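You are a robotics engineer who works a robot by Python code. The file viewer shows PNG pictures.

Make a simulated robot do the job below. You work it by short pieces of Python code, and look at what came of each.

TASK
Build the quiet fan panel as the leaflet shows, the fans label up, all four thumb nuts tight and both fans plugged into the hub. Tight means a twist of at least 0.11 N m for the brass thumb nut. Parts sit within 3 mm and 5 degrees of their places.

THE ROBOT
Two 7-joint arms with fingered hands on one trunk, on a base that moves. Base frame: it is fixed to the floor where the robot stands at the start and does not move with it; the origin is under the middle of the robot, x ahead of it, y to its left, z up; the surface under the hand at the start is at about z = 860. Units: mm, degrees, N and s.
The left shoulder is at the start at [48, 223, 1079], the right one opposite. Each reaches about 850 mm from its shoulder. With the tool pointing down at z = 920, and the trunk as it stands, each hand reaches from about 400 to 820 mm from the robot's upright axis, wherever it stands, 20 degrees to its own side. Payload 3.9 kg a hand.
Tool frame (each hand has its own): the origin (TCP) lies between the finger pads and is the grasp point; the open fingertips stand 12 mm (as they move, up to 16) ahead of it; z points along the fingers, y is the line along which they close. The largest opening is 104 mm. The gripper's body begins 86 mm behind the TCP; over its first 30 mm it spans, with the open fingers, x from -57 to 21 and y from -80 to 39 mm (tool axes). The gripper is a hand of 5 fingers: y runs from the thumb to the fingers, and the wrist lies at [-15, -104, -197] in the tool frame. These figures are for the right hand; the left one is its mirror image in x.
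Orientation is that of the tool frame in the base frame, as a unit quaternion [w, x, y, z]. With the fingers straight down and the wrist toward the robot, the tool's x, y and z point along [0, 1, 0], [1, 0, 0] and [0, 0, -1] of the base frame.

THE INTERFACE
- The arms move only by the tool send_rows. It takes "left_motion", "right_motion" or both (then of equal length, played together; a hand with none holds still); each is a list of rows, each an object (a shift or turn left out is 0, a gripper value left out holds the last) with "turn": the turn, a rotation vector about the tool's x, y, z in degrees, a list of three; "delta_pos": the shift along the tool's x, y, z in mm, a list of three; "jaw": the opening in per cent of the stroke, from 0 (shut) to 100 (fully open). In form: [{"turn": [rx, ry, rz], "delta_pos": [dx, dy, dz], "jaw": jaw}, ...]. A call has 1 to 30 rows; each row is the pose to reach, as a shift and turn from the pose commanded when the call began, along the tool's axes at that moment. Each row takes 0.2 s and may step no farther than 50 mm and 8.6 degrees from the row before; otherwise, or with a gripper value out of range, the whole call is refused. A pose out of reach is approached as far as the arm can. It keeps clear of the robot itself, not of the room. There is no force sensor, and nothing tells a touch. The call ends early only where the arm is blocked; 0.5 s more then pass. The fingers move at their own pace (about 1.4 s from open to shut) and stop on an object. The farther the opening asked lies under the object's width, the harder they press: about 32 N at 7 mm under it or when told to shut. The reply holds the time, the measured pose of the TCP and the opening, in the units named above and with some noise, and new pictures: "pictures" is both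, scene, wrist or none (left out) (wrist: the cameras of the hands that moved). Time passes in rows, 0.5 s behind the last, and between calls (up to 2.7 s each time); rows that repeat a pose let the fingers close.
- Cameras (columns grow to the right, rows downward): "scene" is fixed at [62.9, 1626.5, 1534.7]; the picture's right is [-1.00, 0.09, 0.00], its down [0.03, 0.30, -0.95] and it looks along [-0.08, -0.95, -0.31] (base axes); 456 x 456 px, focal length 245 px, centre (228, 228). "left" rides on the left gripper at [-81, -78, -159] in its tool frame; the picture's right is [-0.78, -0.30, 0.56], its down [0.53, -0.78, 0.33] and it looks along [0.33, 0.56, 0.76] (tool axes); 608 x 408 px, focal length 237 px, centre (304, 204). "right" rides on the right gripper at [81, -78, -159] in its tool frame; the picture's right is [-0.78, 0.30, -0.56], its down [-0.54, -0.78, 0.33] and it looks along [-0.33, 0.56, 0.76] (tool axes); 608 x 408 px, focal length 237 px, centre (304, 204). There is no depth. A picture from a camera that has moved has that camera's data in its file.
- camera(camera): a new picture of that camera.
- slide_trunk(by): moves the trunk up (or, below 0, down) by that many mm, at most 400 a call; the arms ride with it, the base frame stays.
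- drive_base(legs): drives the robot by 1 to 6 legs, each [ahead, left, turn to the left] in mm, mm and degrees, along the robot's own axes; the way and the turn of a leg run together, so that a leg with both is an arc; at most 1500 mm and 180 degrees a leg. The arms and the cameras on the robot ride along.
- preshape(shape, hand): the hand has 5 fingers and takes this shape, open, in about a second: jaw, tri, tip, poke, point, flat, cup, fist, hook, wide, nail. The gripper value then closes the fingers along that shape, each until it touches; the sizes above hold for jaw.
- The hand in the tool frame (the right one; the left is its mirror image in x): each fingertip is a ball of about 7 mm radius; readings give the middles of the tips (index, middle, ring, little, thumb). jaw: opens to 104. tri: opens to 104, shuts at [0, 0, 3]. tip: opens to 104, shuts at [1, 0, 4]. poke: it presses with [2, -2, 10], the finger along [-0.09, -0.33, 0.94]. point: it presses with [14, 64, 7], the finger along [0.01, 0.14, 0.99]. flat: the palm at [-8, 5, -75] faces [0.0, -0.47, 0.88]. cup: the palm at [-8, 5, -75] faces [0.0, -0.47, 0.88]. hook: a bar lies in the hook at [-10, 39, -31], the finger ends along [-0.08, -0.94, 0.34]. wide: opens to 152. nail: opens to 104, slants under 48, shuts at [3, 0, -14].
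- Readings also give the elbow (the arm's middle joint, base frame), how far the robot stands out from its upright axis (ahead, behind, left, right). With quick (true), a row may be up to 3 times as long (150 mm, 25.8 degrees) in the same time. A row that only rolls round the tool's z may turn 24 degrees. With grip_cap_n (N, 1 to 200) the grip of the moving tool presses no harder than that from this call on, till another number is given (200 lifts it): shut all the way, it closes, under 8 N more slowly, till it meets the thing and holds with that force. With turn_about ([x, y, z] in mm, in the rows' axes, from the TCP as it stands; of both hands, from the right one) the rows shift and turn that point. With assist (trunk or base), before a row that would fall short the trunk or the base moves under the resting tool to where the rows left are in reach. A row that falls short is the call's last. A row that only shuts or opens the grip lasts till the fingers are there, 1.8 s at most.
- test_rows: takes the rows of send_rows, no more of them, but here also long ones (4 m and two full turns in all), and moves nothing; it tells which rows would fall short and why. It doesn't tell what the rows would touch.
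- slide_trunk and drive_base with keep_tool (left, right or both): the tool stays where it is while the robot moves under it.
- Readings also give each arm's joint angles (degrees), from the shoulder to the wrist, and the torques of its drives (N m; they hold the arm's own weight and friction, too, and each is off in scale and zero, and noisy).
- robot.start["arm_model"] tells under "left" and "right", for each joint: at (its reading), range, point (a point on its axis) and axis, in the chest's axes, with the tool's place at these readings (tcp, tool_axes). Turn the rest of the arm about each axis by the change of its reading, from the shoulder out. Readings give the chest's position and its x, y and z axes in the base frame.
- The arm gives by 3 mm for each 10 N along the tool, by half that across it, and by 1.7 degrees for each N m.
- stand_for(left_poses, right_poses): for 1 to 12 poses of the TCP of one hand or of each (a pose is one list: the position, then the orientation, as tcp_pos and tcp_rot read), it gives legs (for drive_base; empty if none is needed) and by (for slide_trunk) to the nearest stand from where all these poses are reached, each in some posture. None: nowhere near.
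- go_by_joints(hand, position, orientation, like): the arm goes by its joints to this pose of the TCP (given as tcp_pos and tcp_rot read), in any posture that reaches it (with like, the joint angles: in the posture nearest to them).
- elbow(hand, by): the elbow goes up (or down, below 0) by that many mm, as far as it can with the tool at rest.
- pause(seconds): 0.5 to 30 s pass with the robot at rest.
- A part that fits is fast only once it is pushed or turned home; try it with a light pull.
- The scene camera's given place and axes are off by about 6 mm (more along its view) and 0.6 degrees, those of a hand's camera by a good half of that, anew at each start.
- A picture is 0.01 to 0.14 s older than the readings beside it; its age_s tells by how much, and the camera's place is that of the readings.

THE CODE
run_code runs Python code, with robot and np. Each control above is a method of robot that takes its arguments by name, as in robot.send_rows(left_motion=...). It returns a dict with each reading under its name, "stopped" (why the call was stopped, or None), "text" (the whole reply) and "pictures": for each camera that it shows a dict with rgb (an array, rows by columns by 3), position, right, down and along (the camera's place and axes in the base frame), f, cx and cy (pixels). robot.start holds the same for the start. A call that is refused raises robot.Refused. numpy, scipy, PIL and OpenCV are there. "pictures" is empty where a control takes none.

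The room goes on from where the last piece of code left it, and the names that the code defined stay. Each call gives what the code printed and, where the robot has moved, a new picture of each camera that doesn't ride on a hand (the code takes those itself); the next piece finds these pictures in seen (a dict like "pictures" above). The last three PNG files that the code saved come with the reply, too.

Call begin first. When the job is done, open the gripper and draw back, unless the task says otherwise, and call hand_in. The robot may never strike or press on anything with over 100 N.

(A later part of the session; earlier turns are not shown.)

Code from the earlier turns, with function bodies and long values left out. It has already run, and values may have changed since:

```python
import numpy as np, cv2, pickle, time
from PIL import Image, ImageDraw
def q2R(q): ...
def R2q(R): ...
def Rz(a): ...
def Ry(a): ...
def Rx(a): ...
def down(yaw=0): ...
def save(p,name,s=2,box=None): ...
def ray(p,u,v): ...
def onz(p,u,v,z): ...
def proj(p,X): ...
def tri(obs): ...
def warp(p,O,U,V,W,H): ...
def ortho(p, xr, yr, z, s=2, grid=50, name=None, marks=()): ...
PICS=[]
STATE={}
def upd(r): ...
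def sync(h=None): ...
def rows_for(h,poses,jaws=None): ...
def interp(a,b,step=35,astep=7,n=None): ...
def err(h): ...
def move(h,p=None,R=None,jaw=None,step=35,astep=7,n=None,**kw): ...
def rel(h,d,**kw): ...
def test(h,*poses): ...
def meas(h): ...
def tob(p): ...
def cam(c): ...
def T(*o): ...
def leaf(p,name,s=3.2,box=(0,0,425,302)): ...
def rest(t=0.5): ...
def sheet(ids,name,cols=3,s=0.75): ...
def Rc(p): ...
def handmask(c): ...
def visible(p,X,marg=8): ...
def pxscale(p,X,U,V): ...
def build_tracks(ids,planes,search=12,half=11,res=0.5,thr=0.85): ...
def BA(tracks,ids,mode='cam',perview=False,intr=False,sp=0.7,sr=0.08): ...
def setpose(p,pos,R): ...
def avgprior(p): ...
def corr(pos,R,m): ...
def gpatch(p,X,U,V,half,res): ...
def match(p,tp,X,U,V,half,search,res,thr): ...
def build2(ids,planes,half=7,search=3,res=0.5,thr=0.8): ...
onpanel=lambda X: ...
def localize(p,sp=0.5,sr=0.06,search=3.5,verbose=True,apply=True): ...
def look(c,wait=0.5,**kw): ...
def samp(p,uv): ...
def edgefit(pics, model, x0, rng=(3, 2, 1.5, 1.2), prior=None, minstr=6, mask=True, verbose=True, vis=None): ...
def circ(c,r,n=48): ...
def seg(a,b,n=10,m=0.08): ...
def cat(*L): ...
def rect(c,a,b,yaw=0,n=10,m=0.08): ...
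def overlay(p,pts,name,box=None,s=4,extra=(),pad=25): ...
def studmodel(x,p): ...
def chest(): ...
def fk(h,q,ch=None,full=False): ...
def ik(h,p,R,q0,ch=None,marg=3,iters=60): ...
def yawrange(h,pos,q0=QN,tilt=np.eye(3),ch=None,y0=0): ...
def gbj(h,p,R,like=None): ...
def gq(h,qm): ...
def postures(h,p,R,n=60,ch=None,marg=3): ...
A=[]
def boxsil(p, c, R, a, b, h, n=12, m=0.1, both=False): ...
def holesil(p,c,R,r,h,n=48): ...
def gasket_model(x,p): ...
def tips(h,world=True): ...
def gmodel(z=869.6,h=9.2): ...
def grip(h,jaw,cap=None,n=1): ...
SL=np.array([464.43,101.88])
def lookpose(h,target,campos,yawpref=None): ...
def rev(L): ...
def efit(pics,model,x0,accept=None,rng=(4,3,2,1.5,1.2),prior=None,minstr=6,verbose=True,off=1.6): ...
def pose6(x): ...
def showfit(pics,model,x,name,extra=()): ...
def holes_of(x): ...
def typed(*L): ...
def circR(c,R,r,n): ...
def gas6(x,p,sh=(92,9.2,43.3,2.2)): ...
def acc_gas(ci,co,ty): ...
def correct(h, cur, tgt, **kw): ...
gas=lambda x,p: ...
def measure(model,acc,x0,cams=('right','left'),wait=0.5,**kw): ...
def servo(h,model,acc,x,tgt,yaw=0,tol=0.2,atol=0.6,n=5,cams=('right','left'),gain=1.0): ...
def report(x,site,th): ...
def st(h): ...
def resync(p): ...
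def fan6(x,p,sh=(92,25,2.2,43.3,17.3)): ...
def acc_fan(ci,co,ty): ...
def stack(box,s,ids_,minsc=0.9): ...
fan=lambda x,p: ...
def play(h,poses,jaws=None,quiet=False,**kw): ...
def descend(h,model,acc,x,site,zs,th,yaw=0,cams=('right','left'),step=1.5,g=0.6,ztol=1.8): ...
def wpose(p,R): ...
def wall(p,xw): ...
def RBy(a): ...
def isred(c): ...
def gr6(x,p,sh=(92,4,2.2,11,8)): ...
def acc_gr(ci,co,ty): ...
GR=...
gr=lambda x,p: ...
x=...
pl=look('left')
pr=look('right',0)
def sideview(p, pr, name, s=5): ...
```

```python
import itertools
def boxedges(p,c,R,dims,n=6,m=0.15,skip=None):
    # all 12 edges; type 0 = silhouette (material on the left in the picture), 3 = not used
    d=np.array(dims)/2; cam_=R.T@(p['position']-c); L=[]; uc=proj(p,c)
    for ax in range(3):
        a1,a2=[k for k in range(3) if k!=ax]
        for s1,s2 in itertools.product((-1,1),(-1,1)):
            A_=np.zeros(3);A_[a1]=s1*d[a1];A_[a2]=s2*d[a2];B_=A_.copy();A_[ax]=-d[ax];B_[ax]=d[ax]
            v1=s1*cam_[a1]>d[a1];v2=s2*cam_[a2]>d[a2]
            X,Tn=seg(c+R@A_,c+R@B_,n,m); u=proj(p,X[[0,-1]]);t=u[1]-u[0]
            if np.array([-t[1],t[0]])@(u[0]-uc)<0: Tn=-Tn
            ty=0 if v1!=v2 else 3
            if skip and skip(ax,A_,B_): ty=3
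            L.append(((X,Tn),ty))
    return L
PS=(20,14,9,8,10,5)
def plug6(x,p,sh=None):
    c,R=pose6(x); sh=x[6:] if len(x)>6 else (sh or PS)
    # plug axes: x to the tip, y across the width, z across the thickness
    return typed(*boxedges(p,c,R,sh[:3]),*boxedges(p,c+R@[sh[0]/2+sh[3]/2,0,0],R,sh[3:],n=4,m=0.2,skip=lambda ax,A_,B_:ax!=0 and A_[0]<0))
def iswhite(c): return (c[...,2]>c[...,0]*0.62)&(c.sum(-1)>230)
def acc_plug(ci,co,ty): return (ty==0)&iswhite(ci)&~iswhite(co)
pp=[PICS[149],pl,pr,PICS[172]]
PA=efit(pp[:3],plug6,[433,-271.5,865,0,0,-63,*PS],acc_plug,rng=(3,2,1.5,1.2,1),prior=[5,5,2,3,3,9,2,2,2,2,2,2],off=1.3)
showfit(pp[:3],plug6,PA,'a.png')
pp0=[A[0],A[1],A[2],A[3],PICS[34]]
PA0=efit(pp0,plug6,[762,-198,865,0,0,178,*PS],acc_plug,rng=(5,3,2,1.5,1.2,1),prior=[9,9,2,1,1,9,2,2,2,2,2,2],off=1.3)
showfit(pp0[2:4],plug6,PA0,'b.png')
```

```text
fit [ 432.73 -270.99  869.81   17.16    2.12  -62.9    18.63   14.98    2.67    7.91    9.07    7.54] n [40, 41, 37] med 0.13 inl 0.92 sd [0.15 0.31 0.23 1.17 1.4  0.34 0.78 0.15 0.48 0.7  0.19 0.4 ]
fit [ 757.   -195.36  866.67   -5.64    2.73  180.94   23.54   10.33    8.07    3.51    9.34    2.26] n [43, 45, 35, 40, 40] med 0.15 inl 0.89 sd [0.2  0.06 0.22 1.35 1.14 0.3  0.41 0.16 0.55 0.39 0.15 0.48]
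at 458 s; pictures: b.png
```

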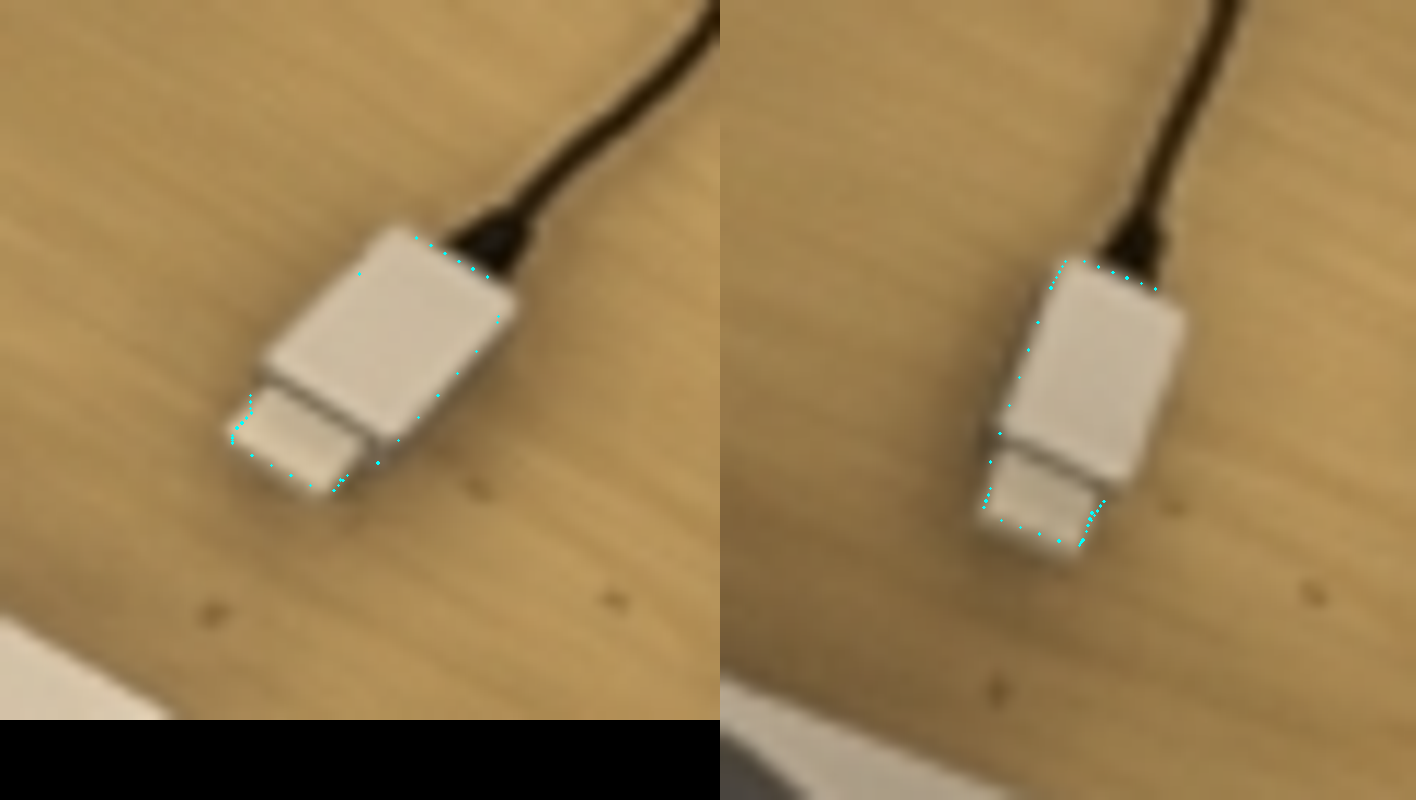

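```python
def tile(ims,name):
    S=Image.new('RGB',(sum(i.width for i in ims),max(i.height for i in ims))); o=0
    for i in ims: S.paste(i,(o,0)); o+=i.width
    S.save(name)
tile([ortho(q,(735,785),(-215,-180),870.4,13,grid=5) for q in (A[2],A[3],A[0])],'a.png')
tile([ortho(q,(415,455),(-295,-255),870.4,12,grid=5) for q in (PICS[149],pr,pl)],'b.png')
tile([ortho(q,(390,430),(210,265),874.4,12,grid=5) for q in (PICS[197],PICS[198])],'c.png')
```

```text
at 458 s; pictures: a.png, b.png, c.png
```

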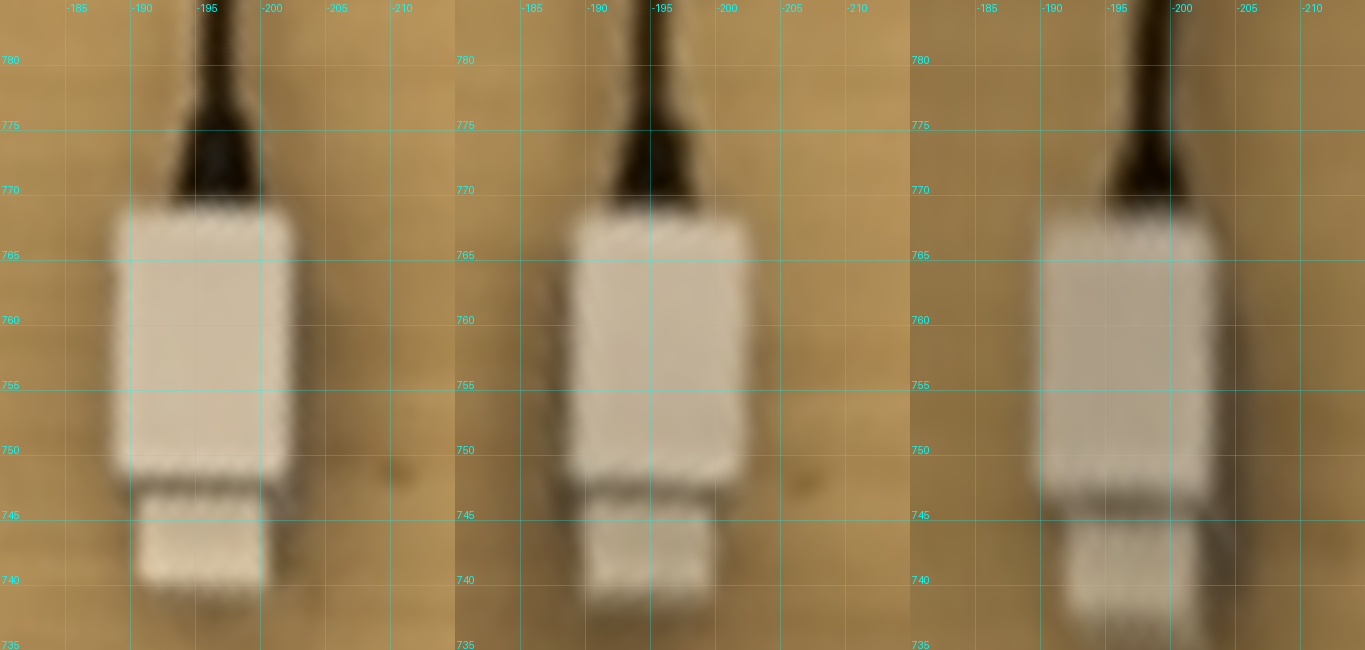

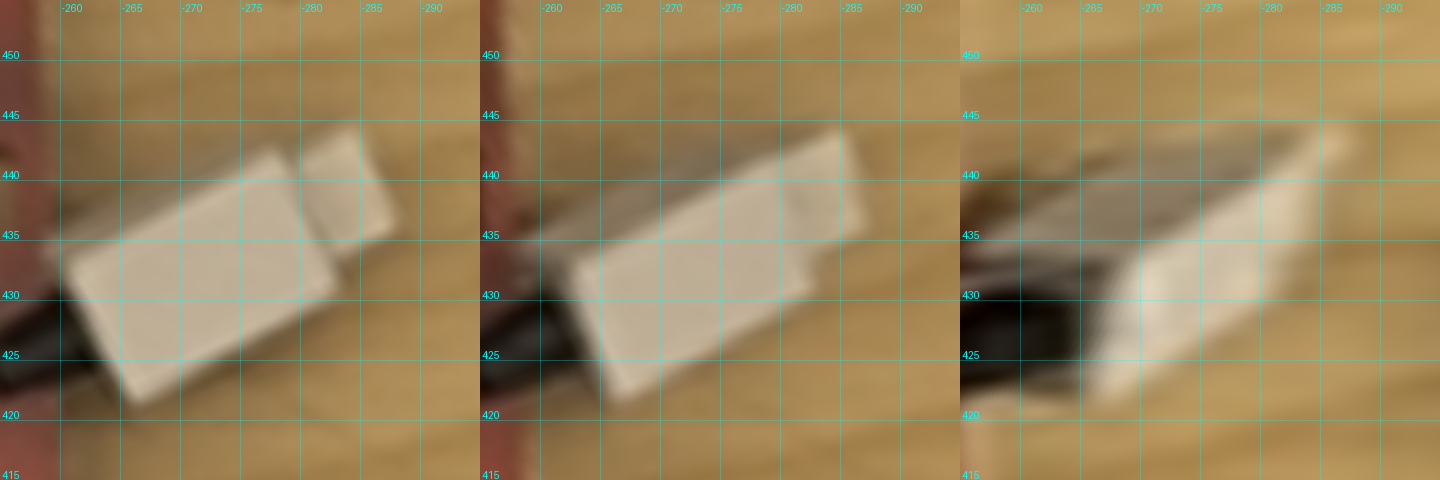

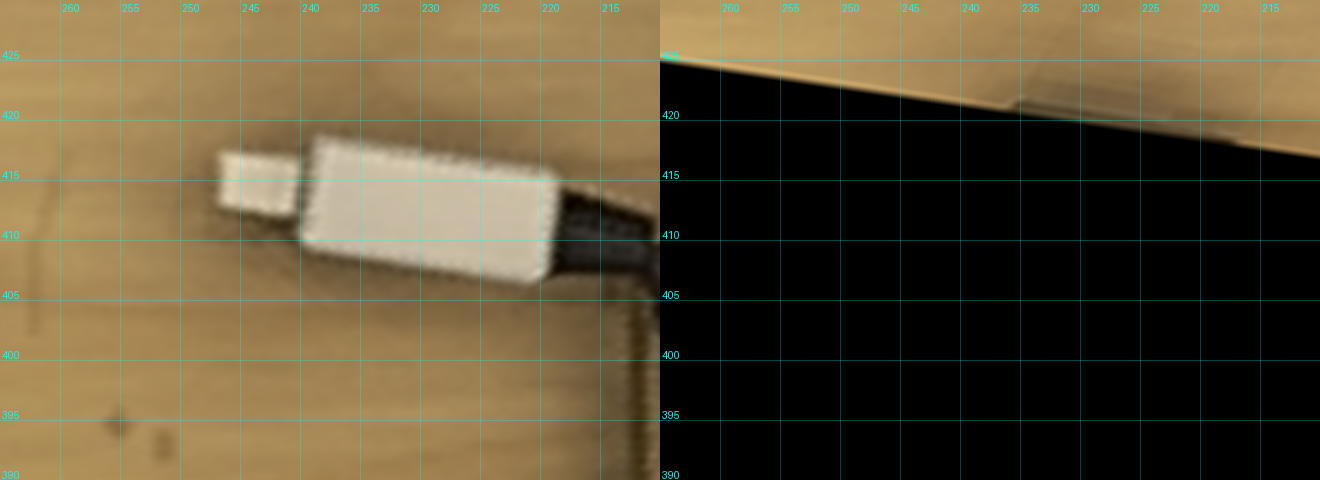

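```python
move('left',[500,60,1000],Rx(-25)@down(-55))
move('right',[433.5,-273.5,930],down(27),jaw=21)
p=look('right'); resync(p)
move('right',[433.5,-273.5,893],down(27),step=8)
p=look('right'); resync(p); print(p['pt'],tips('right',False)[[0,4]])
tp=p['pt']+tips('right',False)[[0,4]]@p['Rt'].T; print(tp)
ortho(p,(405,465),(-305,-240),872,10,grid=10,name='a.png',marks=tp)
```

```text
left t 459.2 pos [499.39  61.19 999.3 ] err [-0.61  1.19 -0.7 ] [ 0.05 -0.36  0.03] gap 0.1 q [109, 52, -95, 107, 115, -34, -3] elb [263, 463, 1125]
right t 460.7 pos [ 433.52 -273.31  930.5 ] err [0.02 0.19 0.5 ] [-0.04 -0.11 -0.35] gap 20.1 q [122, 78, -108, 126, 83, -58, 24] elb [125, -540, 1116]
pic 224 loc 27 / 38 med 0.3 corr [-0.14  0.45 -0.73  0.03  0.03 -0.06]
right t 462.5 pos [ 434.74 -273.72  892.6 ] err [ 1.24 -0.22 -0.4 ] [0.15 0.06 0.38] gap 20.1 q [116, 78, -111, 126, 78, -52, 25] elb [126, -541, 1110]
pic 225 loc 11 / 25 med 0.51 corr [ 0.42  0.05 -0.49 -0.06  0.02  0.01]
[ 434.54 -274.25  893.14] [[ -0.1  17.5   3.5]
 [ -0.1 -19.4   3.4]]
[[ 450.13 -266.32  889.63]
 [ 417.33 -283.23  889.76]]
at 463 s; pictures: scene, a.png
```

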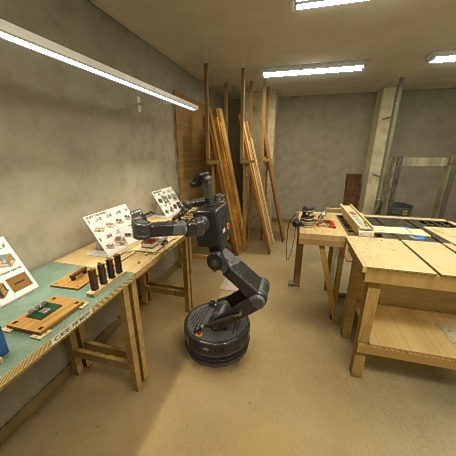

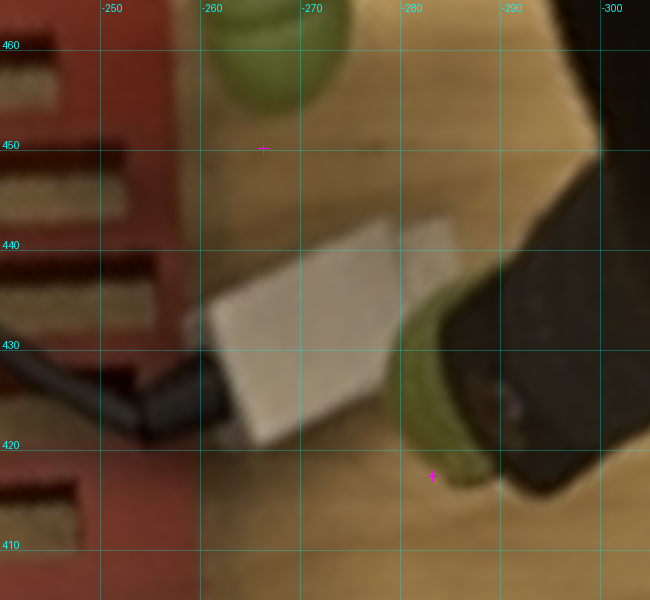

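```python
move('right',[434,-273.3,872.6],down(27),step=5)
grip('right',0,8,n=2); rest()
rel('right',[0,0,35],step=6)
pr=look('right'); pl=look('left',0); print(tips('right',False)[[0,4]],STATE['right_finger_gap'])
def zoom(p,X,half=45,s=7):
    u,v=proj(p,np.asarray(X,float)); b=(int(u-half),int(v-half),int(u+half),int(v+half))
    im=Image.fromarray(p['rgb']).crop(b).resize((int(2*half*s),int(2*half*s)),Image.BICUBIC); im.box=b; im.s=s
    return im
tile([zoom(pr,pr['pt']),zoom(pl,pr['pt'])],'a.png')
```

```text
right t 464.4 pos [ 433.63 -272.74  872.6 ] err [-0.37  0.56 -0.  ] [-0.36  0.02 -0.19] gap 20.1 q [113, 77, -112, 126, 73, -50, 28] elb [131, -535, 1106]
right t 466.0 pos [ 433.56 -272.55  872.5 ] err [-0.44  0.75 -0.1 ] [-0.26 -0.02 -0.19] gap 9.0 q [113, 77, -112, 126, 73, -50, 28] elb [131, -535, 1106]
   tips [[0.8, 10.4, 4.1], [-7.7, -2.7, -54.5], [-24.5, -7.0, -61.3], [-35.3, -7.1, -68.3], [0.0, -13.1, 2.1]]
right t 468.0 pos [ 433.78 -273.43  906.5 ] err [-0.22 -0.13 -1.1 ] [-0.36  0.02 -0.35] gap 8.8 q [117, 78, -108, 126, 79, -54, 26] elb [125, -538, 1110]
pic 226 loc 18 / 33 med 0.33 corr [ 0.41 -0.01 -0.66 -0.05  0.05  0.02]
pic 227 loc 59 / 61 med 0.11 corr [-0.05 -0.07  0.06  0.01  0.07 -0.03]
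[[  0.8  12.    3.5]
 [  0.  -13.1   2.1]] 8.8
at 469 s; pictures: scene, a.png
```

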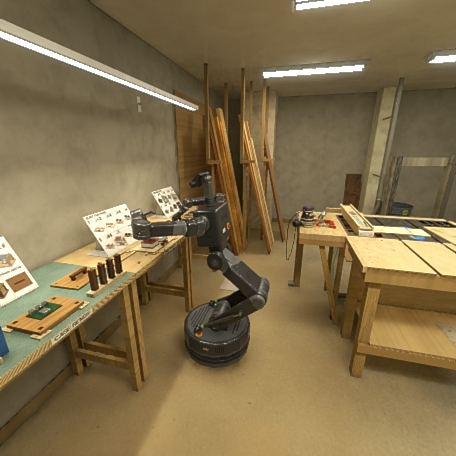

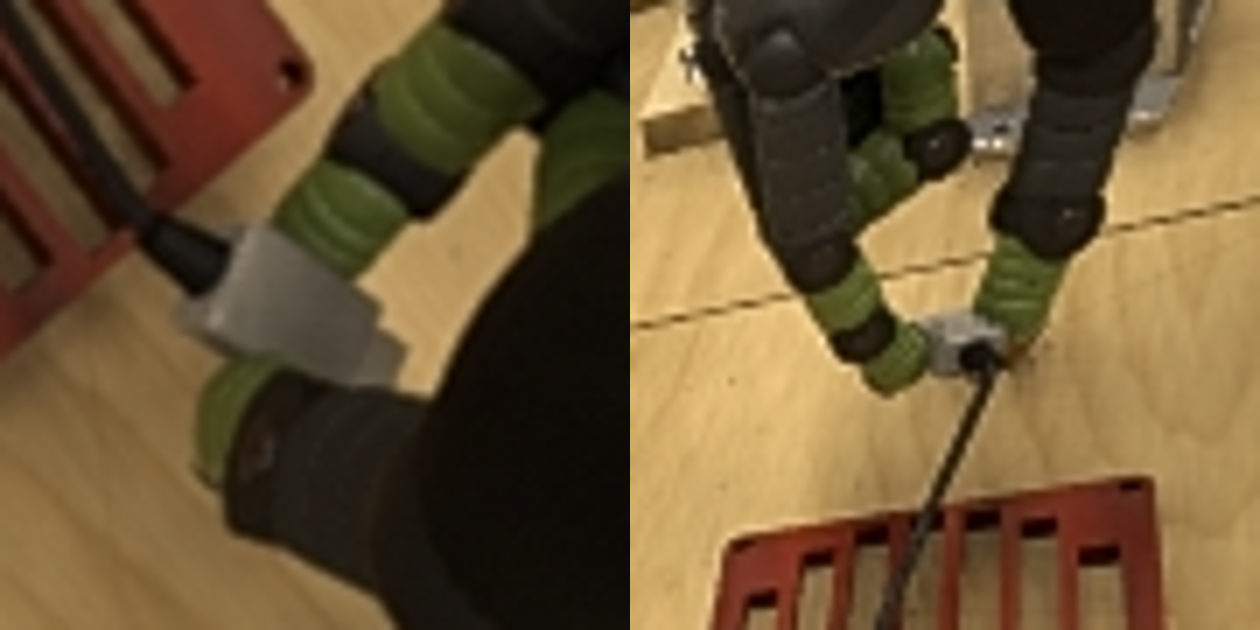

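```python
move('right',[450,-260,935],down(30),step=10)
move('right',[530,-205,935],down(55),step=10,astep=4)
move('right',[583,-152,915],down(72),step=10,astep=4)
pl=look('left'); save(pl,'b.png')
move('right',[583,-152,873.5],step=4)
grip('right',22,n=2)
rel('right',[0,0,50],step=8)
pr=look('right'); pl=look('left',0); save(pr,'a.png'); save(pl,'b.png')
```

```text
right t 469.8 pos [ 451.48 -258.9   936.5 ] err [1.48 1.1  1.5 ] [-0.19 -0.18 -0.18] gap 8.8 q [119, 73, -107, 122, 85, -56, 22] elb [146, -532, 1128]
right t 473.0 pos [ 531.12 -204.05  933.3 ] err [ 1.12  0.95 -1.7 ] [-0.03 -0.23 -0.18] gap 8.8 q [113, 55, -104, 98, 109, -52, -17] elb [241, -480, 1139]
right t 474.9 pos [ 583.58 -151.12  913.9 ] err [ 0.58  0.88 -1.1 ] [-0.34 -0.35 -0.07] gap 8.8 q [104, 39, -96, 77, 119, -60, -42] elb [309, -418, 1115]
pic 228 loc 58 / 60 med 0.11 corr [ 0.37 -0.57 -0.21  0.05  0.05  0.01]
right t 478.0 pos [ 583.02 -151.64  872.8 ] err [ 0.02  0.36 -0.7 ] [-0.34 -0.46 -0.17] gap 8.8 q [100, 39, -98, 77, 118, -56, -44] elb [309, -419, 1099]
right t 479.7 pos [ 583.06 -151.73  873.  ] err [ 0.06  0.27 -0.5 ] [-0.34 -0.46 -0.17] gap 24.7 q [100, 39, -98, 77, 118, -56, -44] elb [309, -419, 1099]
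   tips [[0.0, 18.1, 4.0], [-9.3, -3.5, -47.9], [-25.1, -6.3, -56.5], [-37.0, -8.4, -61.4], [0.1, -20.6, 3.4]]
right t 481.6 pos [ 583.81 -152.63  922.3 ] err [ 0.81 -0.63 -1.2 ] [-0.23  0.11 -0.17] gap 24.7 q [106, 39, -97, 76, 120, -60, -42] elb [304, -417, 1120]
pic 229 loc 94 / 109 med 0.12 corr [-0.43 -0.2  -0.31  0.05 -0.03  0.04]
pic 230 loc 59 / 61 med 0.11 corr [ 0.3  -0.54 -0.37  0.   -0.02 -0.04]
at 482 s; pictures: scene, a.png, b.png
```

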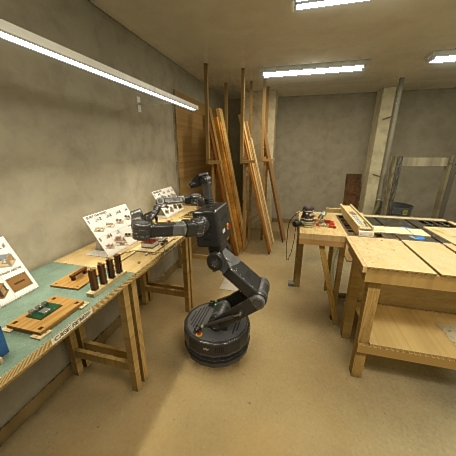

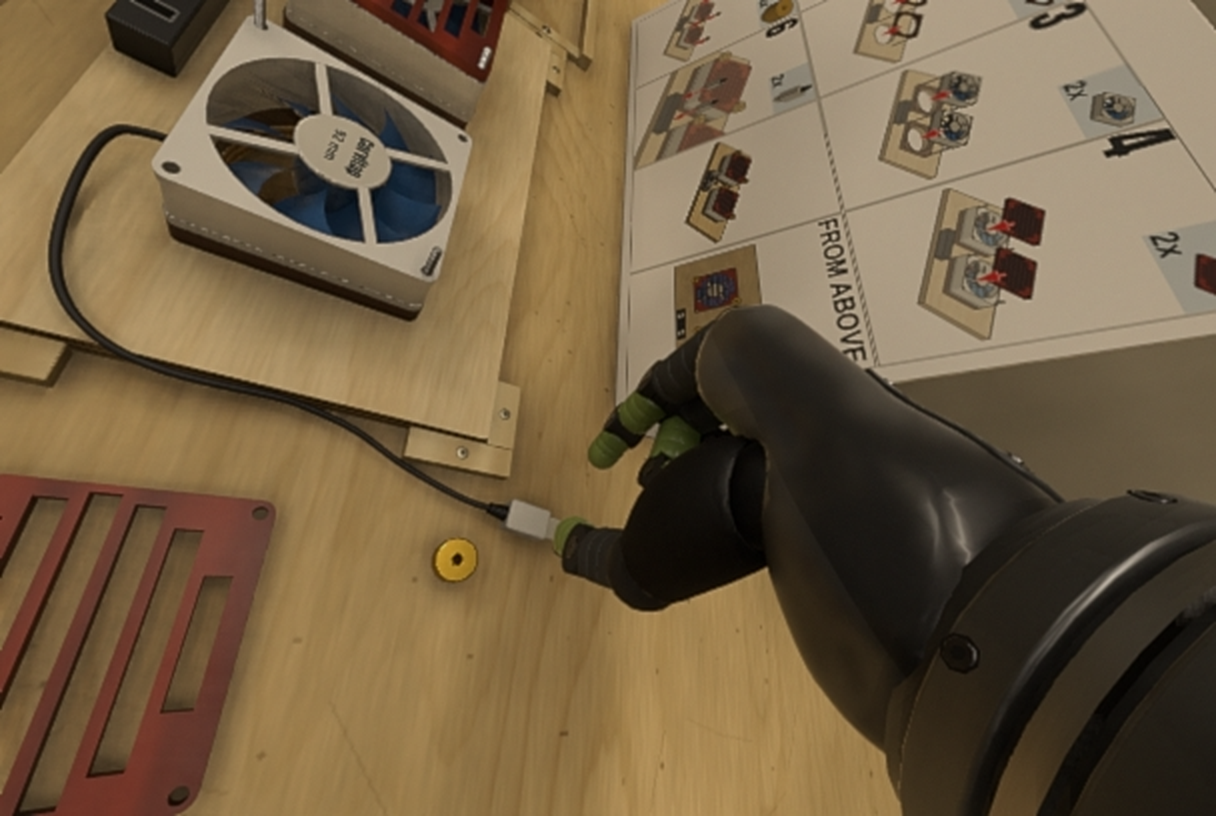

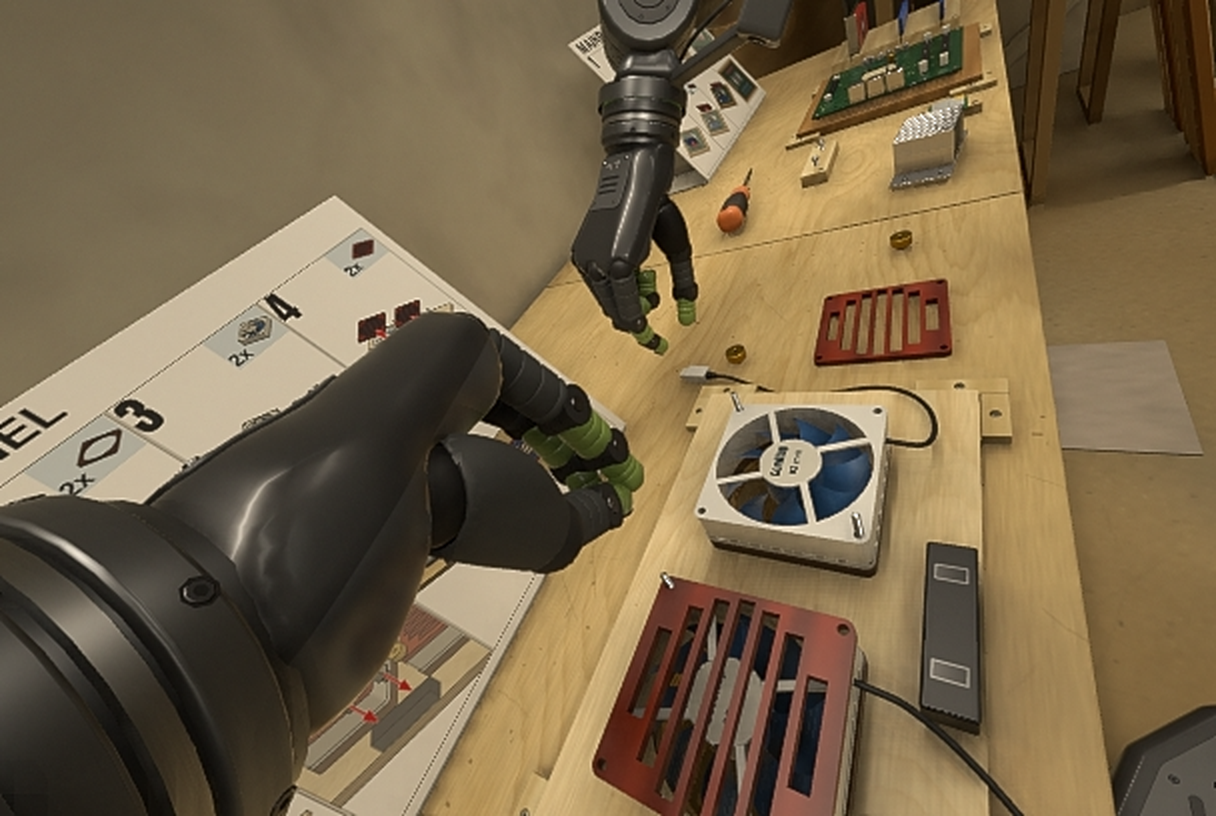

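```python
move('right',[440,-213,960],down(2.8))
r=upd(robot.preshape(shape='tri',hand='right')); grip('right',100,200)
p=look('right'); resync(p)
RG=Ry(-0.8)@down(2.8)
move('right',[438,-213.2,890],RG,step=12)
p=look('right'); resync(p); x=efit([p],gr,GR[:6],acc_gr,prior=[5,5,.2,.1,.1,5]); print(p['pt'],tips('right',False)[[0,1,4]])
move('right',[x[0]+0.5,x[1],871.6],Ry(-0.8)@down(x[5]),step=4)
p=look('right'); print(p['pt'],tips('right')[[0,1,4],2])
grip('right',0,12); rest()
rel('right',[0,0,15],step=4)
p=look('right'); x=efit([p],gr,x+[0,0,15,0,0,0],acc_gr); print(p['pt']); showfit([p],gr,x,'a.png')
```

```text
right t 485.3 pos [ 440.7  -211.74  958.9 ] err [ 0.7   1.26 -1.1 ] [-0.13 -0.19 -0.21] gap 24.7 q [133, 60, -115, 131, 72, -69, 72] elb [192, -498, 1183]
right t 486.6 pos [ 440.7  -211.74  958.9 ] err [ 0.7   1.26 -1.1 ] [-0.13 -0.19 -0.21] gap 101.7 q [133, 60, -115, 131, 72, -69, 72] elb [192, -498, 1183]
   tips [[8.3, 59.7, 3.1], [-8.0, 59.1, 3.8], [-25.1, -6.3, -56.5], [-37.0, -8.4, -61.4], [-0.4, -59.9, 1.5]]
pic 231 loc 50 / 60 med 0.17 corr [ 0.48  0.69 -0.26 -0.03 -0.02  0.01]
right t 489.6 pos [ 438.74 -211.92  890.2 ] err [0.74 1.28 0.2 ] [-0.19  0.1  -0.21] gap 101.7 q [123, 60, -118, 133, 57, -66, 79] elb [211, -500, 1153]
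pic 232 loc 17 / 28 med 0.3 corr [ 0.63 -0.01  0.25  0.01  0.03 -0.03]
fit [ 437.14 -212.23  866.38   -0.09    0.04    2.77] n [115] med 0.05 inl 0.97 sd [0.07 0.05 0.17 0.11 0.11 0.07]
[ 438.8  -213.24  890.39] [[  8.3  59.7   3.1]
 [ -8.   59.1   3.8]
 [ -0.4 -59.9   1.5]]
right t 491.6 pos [ 437.58 -212.24  871.5 ] err [-0.06 -0.   -0.1 ] [0.22 0.1  0.08] gap 101.7 q [121, 60, -120, 134, 53, -64, 82] elb [208, -499, 1146]
pic 233 loc 16 / 27 med 0.27 corr [-0.41  0.44 -0.27 -0.04  0.01  0.02]
[ 437.34 -212.36  871.81] [869.27 868.5  869.36]
right t 493.2 pos [ 437.37 -212.53  872.  ] err [-0.28 -0.3   0.4 ] [0.32 0.04 0.08] gap 89.9 q [121, 60, -120, 134, 53, -64, 81] elb [208, -499, 1146]
   tips [[9.5, 47.8, 3.7], [-9.3, 48.8, 3.9], [-25.1, -6.3, -56.5], [-37.0, -8.4, -61.4], [-0.4, -54.0, 2.6]]
right t 495.1 pos [ 437.44 -211.86  886.6 ] err [-0.2   0.37 -0.  ] [ 0.16  0.01 -0.01] gap 66.8 q [123, 60, -119, 134, 56, -65, 80] elb [207, -502, 1154]
pic 234 loc 19 / 28 med 0.29 corr [ 0.08  0.59 -0.65 -0.01 -0.03 -0.02]
fit [ 431.62 -208.64  889.86   -4.92    7.46    2.02] n [44] med 0.05 inl 0.98 sd [0.12 0.08 0.46 0.51 0.3  0.09]
[ 437.21 -212.53  887.27]
at 496 s; pictures: scene, a.png
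```

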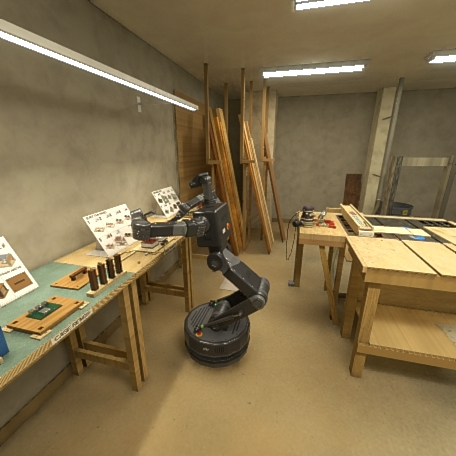

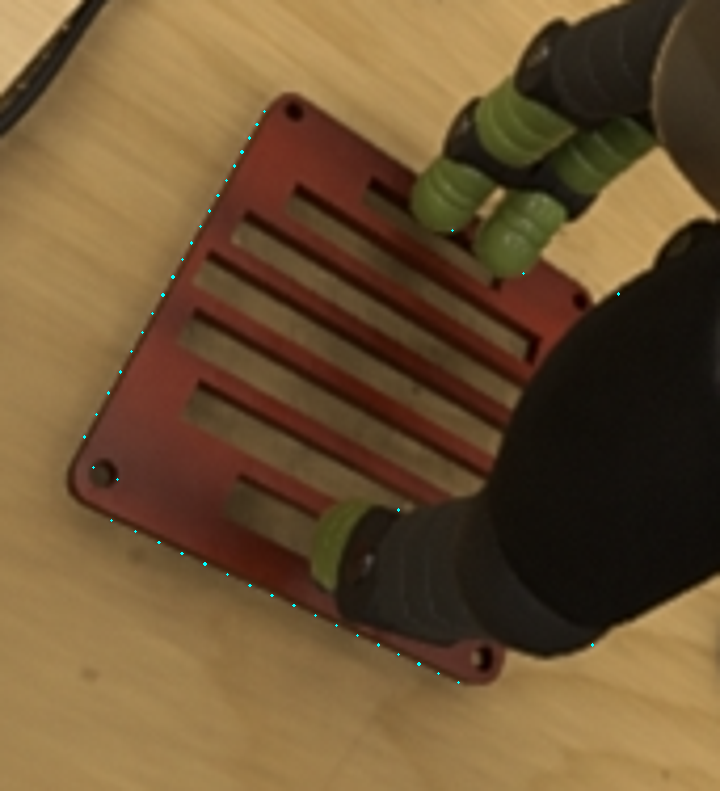

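```python
rel('right',[0,0,8],jaw=100); grip('right',100,200)
p=look('right'); resync(p); x=efit([p],gr,[437.3,-212.3,866.3,0,0,2.8],acc_gr,prior=[5,5,.2,.1,.1,5],rng=(5,3,2,1.5,1)); print(p['pt'],tips('right',False)[[0,1,4]])
RG=Ry(-1.0)@down(x[5])
move('right',[x[0]+0.5,x[1],874],RG,step=4)
grip('right',96)
move('right',[x[0]+0.5,x[1],869.6],RG,step=1.5)
p=look('right'); print(p['pt'],tips('right',False)[[0,1,4]],tips('right')[[0,1,4],2],STATE['right_joint torques'])
grip('right',0,8); rest(1.0)
pr=look('right'); pl=look('left',0); print(pr['pt'],tips('right',False)[[0,1,4]],STATE['right_finger_gap'])
x=efit([pr],gr,x,acc_gr)
tile([zoom(pr,pr['pt'],100,3.5),zoom(pl,pr['pt'],50,7)],'a.png')
```

```text
right t 497.9 pos [ 437.7  -213.15  894.8 ] err [ 0.06 -0.92  0.2 ] [ 0.16  0.01 -0.01] gap 41.3 q [124, 60, -118, 134, 58, -66, 79] elb [207, -501, 1153]
right t 498.6 pos [ 437.92 -213.18  894.9 ] err [ 0.28 -0.94  0.3 ] [ 0.16  0.01 -0.01] gap 102.8 q [124, 60, -118, 134, 58, -66, 79] elb [207, -501, 1153]
   tips [[9.3, 57.2, 3.2], [-9.0, 58.9, 2.8], [-25.3, -6.4, -54.8], [-36.1, -8.2, -61.7], [-0.2, -58.7, 2.4]]
pic 235 loc 19 / 28 med 0.26 corr [ 0.06  0.34  0.42 -0.02  0.01 -0.  ]
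fit [ 436.9  -212.2   866.34    0.01   -0.      2.72] n [120] med 0.05 inl 0.98 sd [0.06 0.05 0.16 0.11 0.1  0.06]
[ 438.04 -212.83  894.63] [[  8.9  56.5   3.7]
 [ -9.   58.9   2.8]
 [ -0.2 -58.7   2.4]]
right t 500.7 pos [ 436.37 -212.15  873.1 ] err [-1.03  0.06 -0.9 ] [-0.25  0.21 -0.13] gap 102.8 q [120, 60, -119, 134, 53, -65, 81] elb [210, -499, 1145]
right t 501.4 pos [ 436.5 -212.2  873.3] err [-0.9 -0.  -0.7] [-0.09  0.24 -0.13] gap 95.5 q [120, 60, -119, 134, 53, -65, 81] elb [210, -499, 1145]
   tips [[8.0, 56.0, 4.1], [-8.7, 57.1, 3.8], [-25.3, -6.4, -54.8], [-36.1, -8.2, -61.7], [0.3, -58.1, 1.7]]
right t 502.3 pos [ 436.87 -210.58  870.  ] err [-0.53  1.62  0.4 ] [-0.22  0.05  0.03] gap 98.8 q [120, 60, -119, 134, 52, -65, 82] elb [214, -501, 1144]
pic 236 loc 15 / 25 med 0.24 corr [ 0.34  0.38  0.39  0.01 -0.02 -0.13]
[ 436.99 -211.3   870.78] [[  9.4  54.4   3.6]
 [ -8.7  55.5   4.5]
 [  0.3 -58.1   1.7]] [867.98 867.21 867.59] [8.84, -2.28, 4.83, 0.12, -0.55, 0.13, 0.07]
right t 503.5 pos [ 437.72 -210.27  869.8 ] err [0.32 1.93 0.2 ] [-0.25 -0.21 -0.13] gap 90.9 q [119, 60, -119, 134, 52, -65, 82] elb [212, -498, 1144]
   tips [[7.5, 53.0, 4.7], [-8.2, 51.8, 3.1], [-25.3, -6.4, -54.8], [-36.1, -8.2, -61.7], [-0.5, -54.2, 2.4]]
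pic 237 loc 15 / 28 med 0.26 corr [-0.31  0.01  0.73 -0.05 -0.   -0.04]
pic 238 loc 59 / 60 med 0.08 corr [ 0.47 -0.25 -0.36  0.05 -0.02 -0.02]
[ 437.07 -211.35  871.07] [[  7.5  53.    4.7]
 [ -8.7  50.    3.9]
 [  0.  -51.6   2.6]] 88.6
fit [ 436.77 -212.48  866.26    0.09    0.1     2.61] n [109] med 0.06 inl 0.95 sd [0.09 0.06 0.2  0.17 0.15 0.07]
at 505 s; pictures: scene, a.png
```

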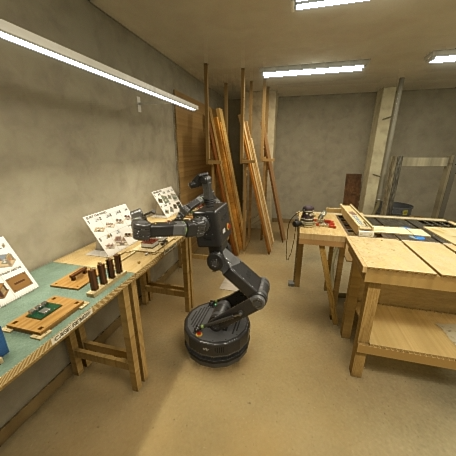

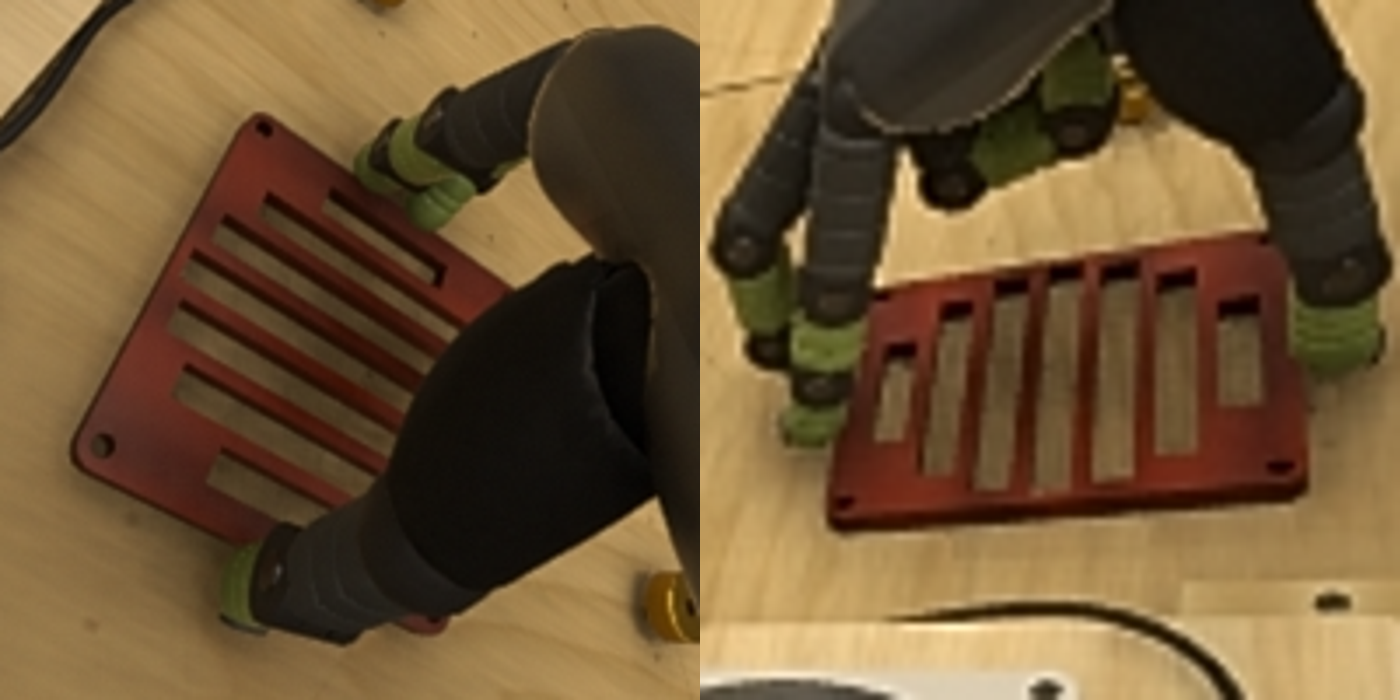

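```python
for dz in(3,4,6):
    rel('right',[0,0,dz],step=1.5,quiet=True)
    x=measure(gr,acc_gr,x+[0,0,dz*0.7,0,0,0],rng=(4,3,2,1.5,1)); print(measure.ps[0]['pt'],STATE['right_finger_gap'],tips('right',False)[[0,1,4]].tolist())
    if STATE['right_finger_gap']<82: break
pr,pl=measure.ps
tile([zoom(pr,pr['pt'],100,3.5),zoom(pl,pr['pt'],50,7)],'a.png')
```

```text
fit [ 437.25 -212.79  867.02    0.16    1.32    2.9 ] n [96, 134] med 0.11 inl 0.97 sd [0.04 0.05 0.1  0.11 0.1  0.05]
[ 436.55 -211.84  873.23] 86.4 [[8.2, 50.7, 5.2], [-9.5, 46.5, 3.4], [0.3, -51.1, 3.3]]
fit [ 439.87 -212.69  868.91   -0.06    3.47    2.54] n [82, 114] med 0.13 inl 0.97 sd [0.06 0.05 0.1  0.11 0.12 0.06]
[ 436.71 -211.79  876.9 ] 85.6 [[7.7, 46.5, 7.0], [-8.9, 47.2, 3.9], [0.5, -48.6, 3.0]]
fit [ 445.56 -212.06  866.07    0.03   -0.03    3.61] n [105, 112] med 0.12 inl 0.98 sd [0.05 0.05 0.11 0.13 0.12 0.06]
[ 437.48 -211.46  882.34] 30.0 [[7.9, 27.3, 4.2], [-8.8, 20.5, 4.2], [-0.3, -20.5, 2.7]]
at 510 s; pictures: scene, a.png
```

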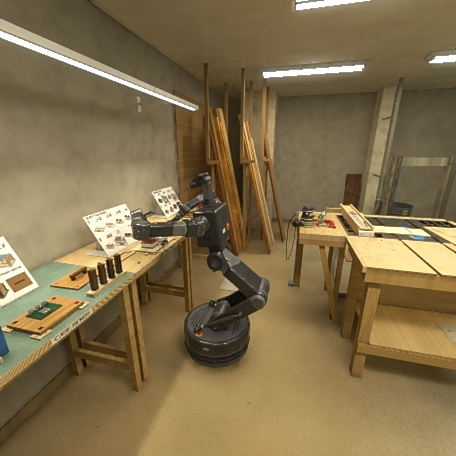

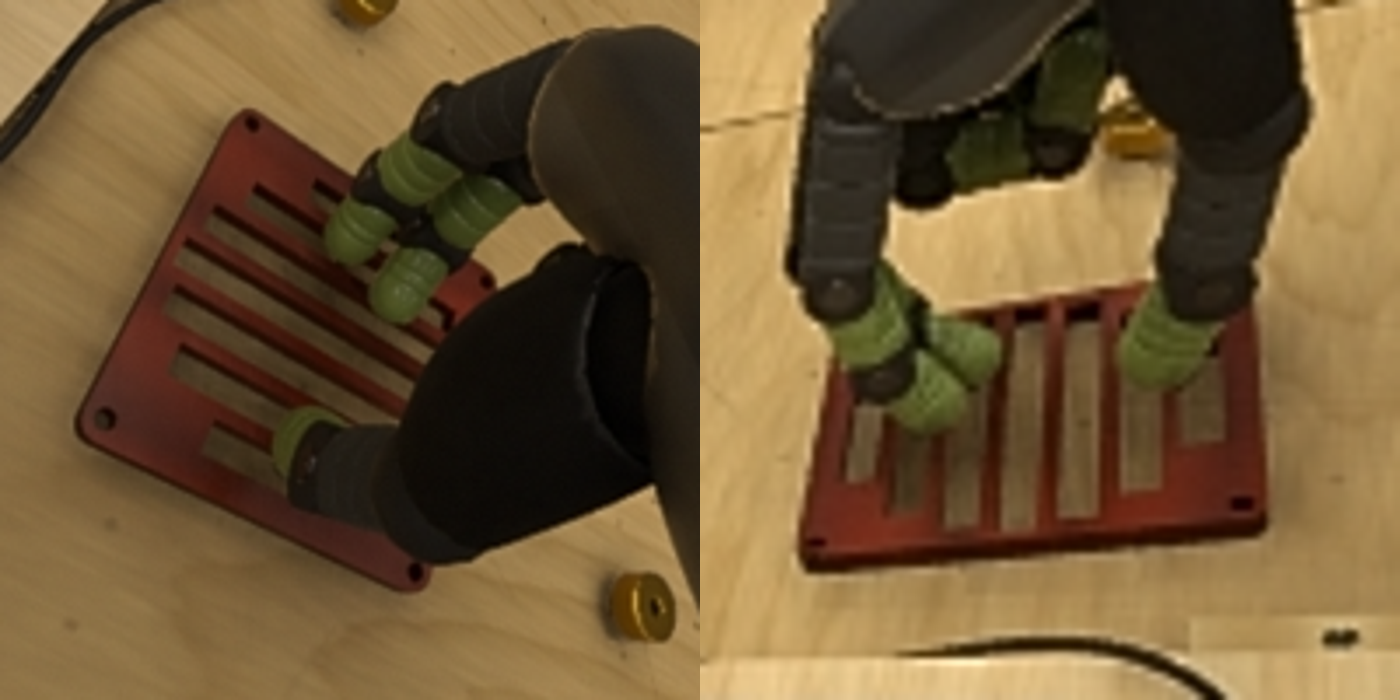

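```python
rel('right',[0,0,25],step=8)
r=upd(robot.preshape(shape='tip',hand='right')); grip('right',100,200); rest()
p=look('right'); resync(p); x=efit([p],gr,x,acc_gr,prior=[5,5,.2,.1,.1,5],rng=(5,3,2,1.5,1)); print(p['pt'],tips('right',False)[[0,1,4]])
RG=Ry(-1.0)@down(x[5])
move('right',[x[0]+0.3,x[1],875],RG,step=6)
grip('right',95)
p=look('right'); resync(p); x=efit([p],gr,x,acc_gr,prior=[5,5,.2,.1,.1,5]); print(p['pt'],tips('right',False)[[0,1,4]])
move('right',[x[0]+0.3,x[1],869.5],RG,step=1.5)
p=look('right'); print(p['pt'],tips('right',False)[[0,1,4]],tips('right')[[0,4],2])
grip('right',0,6); rest(0.5)
pr=look('right'); pl=look('left',0); print(pr['pt'],tips('right',False)[[0,4]],STATE['right_finger_gap'])
x=efit([pr],gr,x,acc_gr)
tile([zoom(pr,pr['pt'],100,3.5),zoom(pl,pr['pt'],50,7)],'a.png')
```

```text
right t 512.1 pos [ 436.49 -211.57  909.  ] err [-0.91  0.63  1.4 ] [-0.16  0.14 -0.13] gap 0.0 q [125, 60, -117, 134, 60, -67, 78] elb [206, -499, 1163]
right t 513.4 pos [ 436.49 -211.57  908.8 ] err [-0.91  0.63  1.2 ] [-0.16  0.14 -0.13] gap 91.6 q [125, 60, -117, 134, 60, -67, 78] elb [206, -499, 1163]
   tips [[1.1, 57.4, 1.8], [-9.1, -3.6, -46.0], [-24.1, -7.3, -55.8], [-36.9, -7.7, -63.1], [0.0, -59.4, 1.0]]
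pic 245 loc 18 / 35 med 0.36 corr [-0.47  0.29  0.28 -0.02 -0.01 -0.06]
fit [ 445.37 -212.01  866.22    0.05   -0.01    3.51] n [123] med 0.06 inl 0.98 sd [0.08 0.06 0.2  0.12 0.11 0.07]
[ 436.41 -211.42  907.39] [[  1.1  57.4   1.8]
 [ -9.1  -3.6 -46. ]
 [  0.  -59.4   1. ]]
right t 516.5 pos [ 446.59 -210.98  875.2 ] err [0.92 1.03 0.2 ] [-0.12 -0.02  0.23] gap 91.6 q [122, 59, -120, 132, 55, -63, 79] elb [214, -498, 1150]
right t 517.2 pos [ 446.51 -211.33  875.  ] err [ 0.84  0.68 -0.  ] [-0.12 -0.02  0.23] gap 99.6 q [122, 59, -121, 132, 54, -63, 79] elb [214, -498, 1150]
   tips [[1.1, 56.0, 3.1], [-9.1, -3.6, -46.0], [-24.9, -7.4, -55.3], [-36.2, -7.5, -61.2], [0.0, -57.1, 1.9]]
pic 246 loc 18 / 28 med 0.31 corr [ 0.44 -0.03 -0.04 -0.01  0.02 -0.01]
fit [ 445.41 -212.08  866.38    0.03    0.04    3.62] n [112] med 0.07 inl 0.99 sd [0.06 0.05 0.14 0.11 0.1  0.07]
[ 445.96 -212.95  875.6 ] [[  1.1  56.    3.1]
 [ -9.1  -3.6 -46. ]
 [  0.  -57.1   1.9]]
right t 518.9 pos [ 447.39 -211.12  869.7 ] err [1.67 0.97 0.2 ] [-0.12 -0.02  0.23] gap 99.2 q [121, 59, -121, 132, 53, -63, 80] elb [216, -497, 1147]
pic 247 loc 17 / 29 med 0.33 corr [ 0.33  0.39 -0.98 -0.02  0.03 -0.01]
[ 446.55 -211.86  870.17] [[  1.1  56.    3.1]
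 [ -9.1  -3.6 -46. ]
 [  0.5 -56.9   3.2]] [867.29 865.39]
right t 520.4 pos [ 445.42 -210.98  870.4 ] err [-0.29  1.1   0.9 ] [-0.06  0.08  0.23] gap 89.6 q [121, 59, -121, 132, 54, -63, 80] elb [216, -497, 1147]
   tips [[1.4, 50.0, 4.3], [-9.1, -4.2, -49.5], [-25.1, -7.3, -58.2], [-35.6, -8.2, -63.5], [0.5, -51.3, 2.7]]
pic 248 loc 17 / 29 med 0.32 corr [ 0.3   0.42 -0.09  0.01 -0.   -0.01]
pic 249 loc 57 / 61 med 0.08 corr [ 0.3  -0.34 -0.27  0.01  0.04 -0.03]
[ 446.41 -211.77  870.88] [[  1.4  50.    4.3]
 [  0.5 -51.3   2.7]] 89.3
fit [ 445.59 -212.11  866.27    0.13    0.08    3.61] n [97] med 0.06 inl 0.97 sd [0.09 0.06 0.19 0.22 0.17 0.08]
at 521 s; pictures: scene, a.png
```

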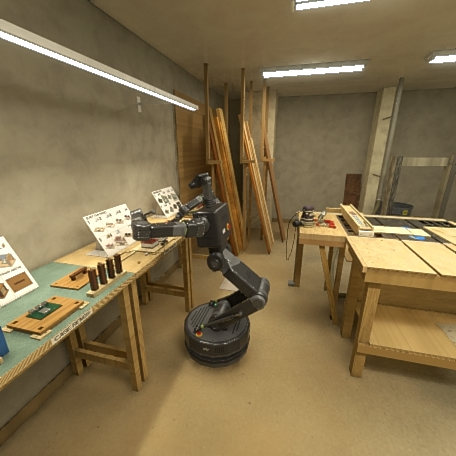

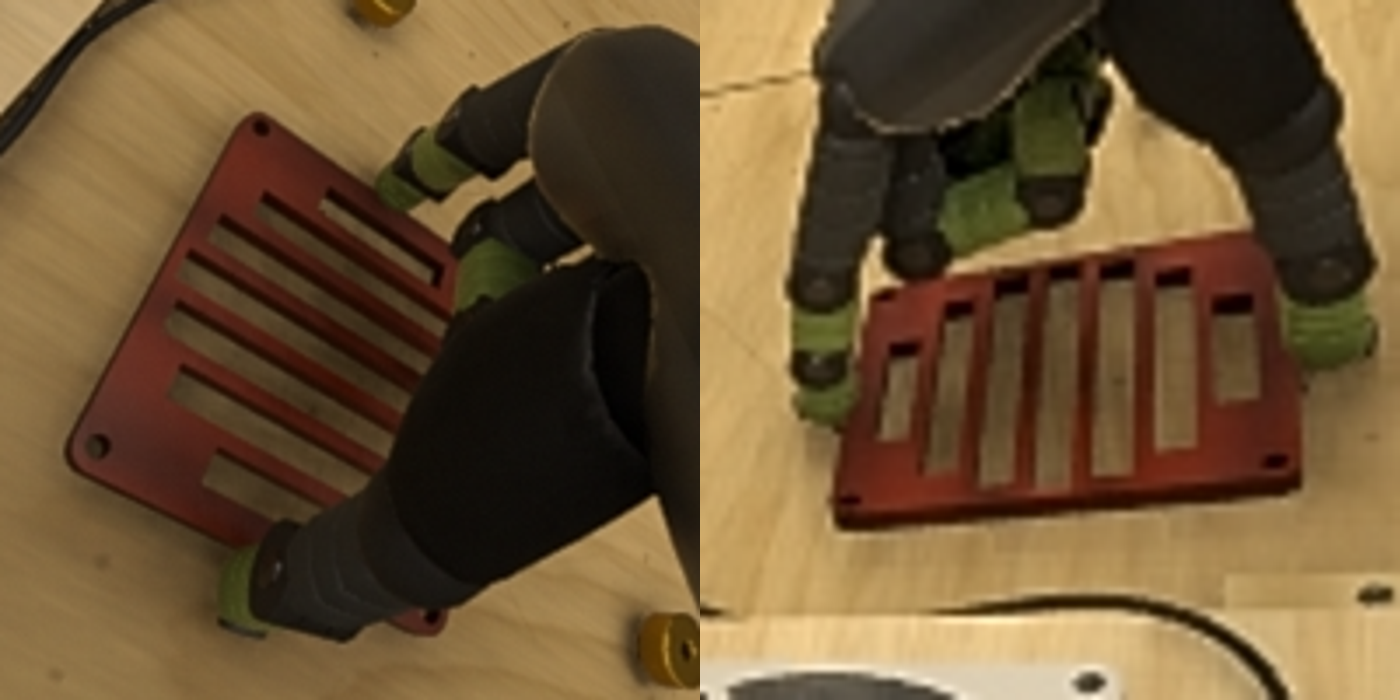

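```python
for dz in(3,3,3):
    rel('right',[0,0,dz],step=3,quiet=True)
    x=measure(gr,acc_gr,x+[0,0,dz*0.7,0,0,0],rng=(4,3,2,1.5,1)); print(measure.ps[0]['pt'],STATE['right_finger_gap'],tips('right',False)[[0,4]].tolist())
    if abs(x[4])>1.5 or measure.ps[0]['pt'][2]-x[2]>7: break
pr,pl=measure.ps
tile([zoom(pr,pr['pt'],100,3.5),zoom(pl,pr['pt'],50,7)],'a.png')
```

```text
fit [ 445.06 -211.92  867.35    0.1     1.51    3.41] n [25, 49] med 0.1 inl 0.97 sd [0.18 0.06 0.14 0.16 0.26 0.14]
[ 446.31 -211.47  874.47] 87.1 [[0.4, 47.0, 5.2], [-0.3, -47.5, 3.9]]
at 523 s; pictures: scene, a.png
```

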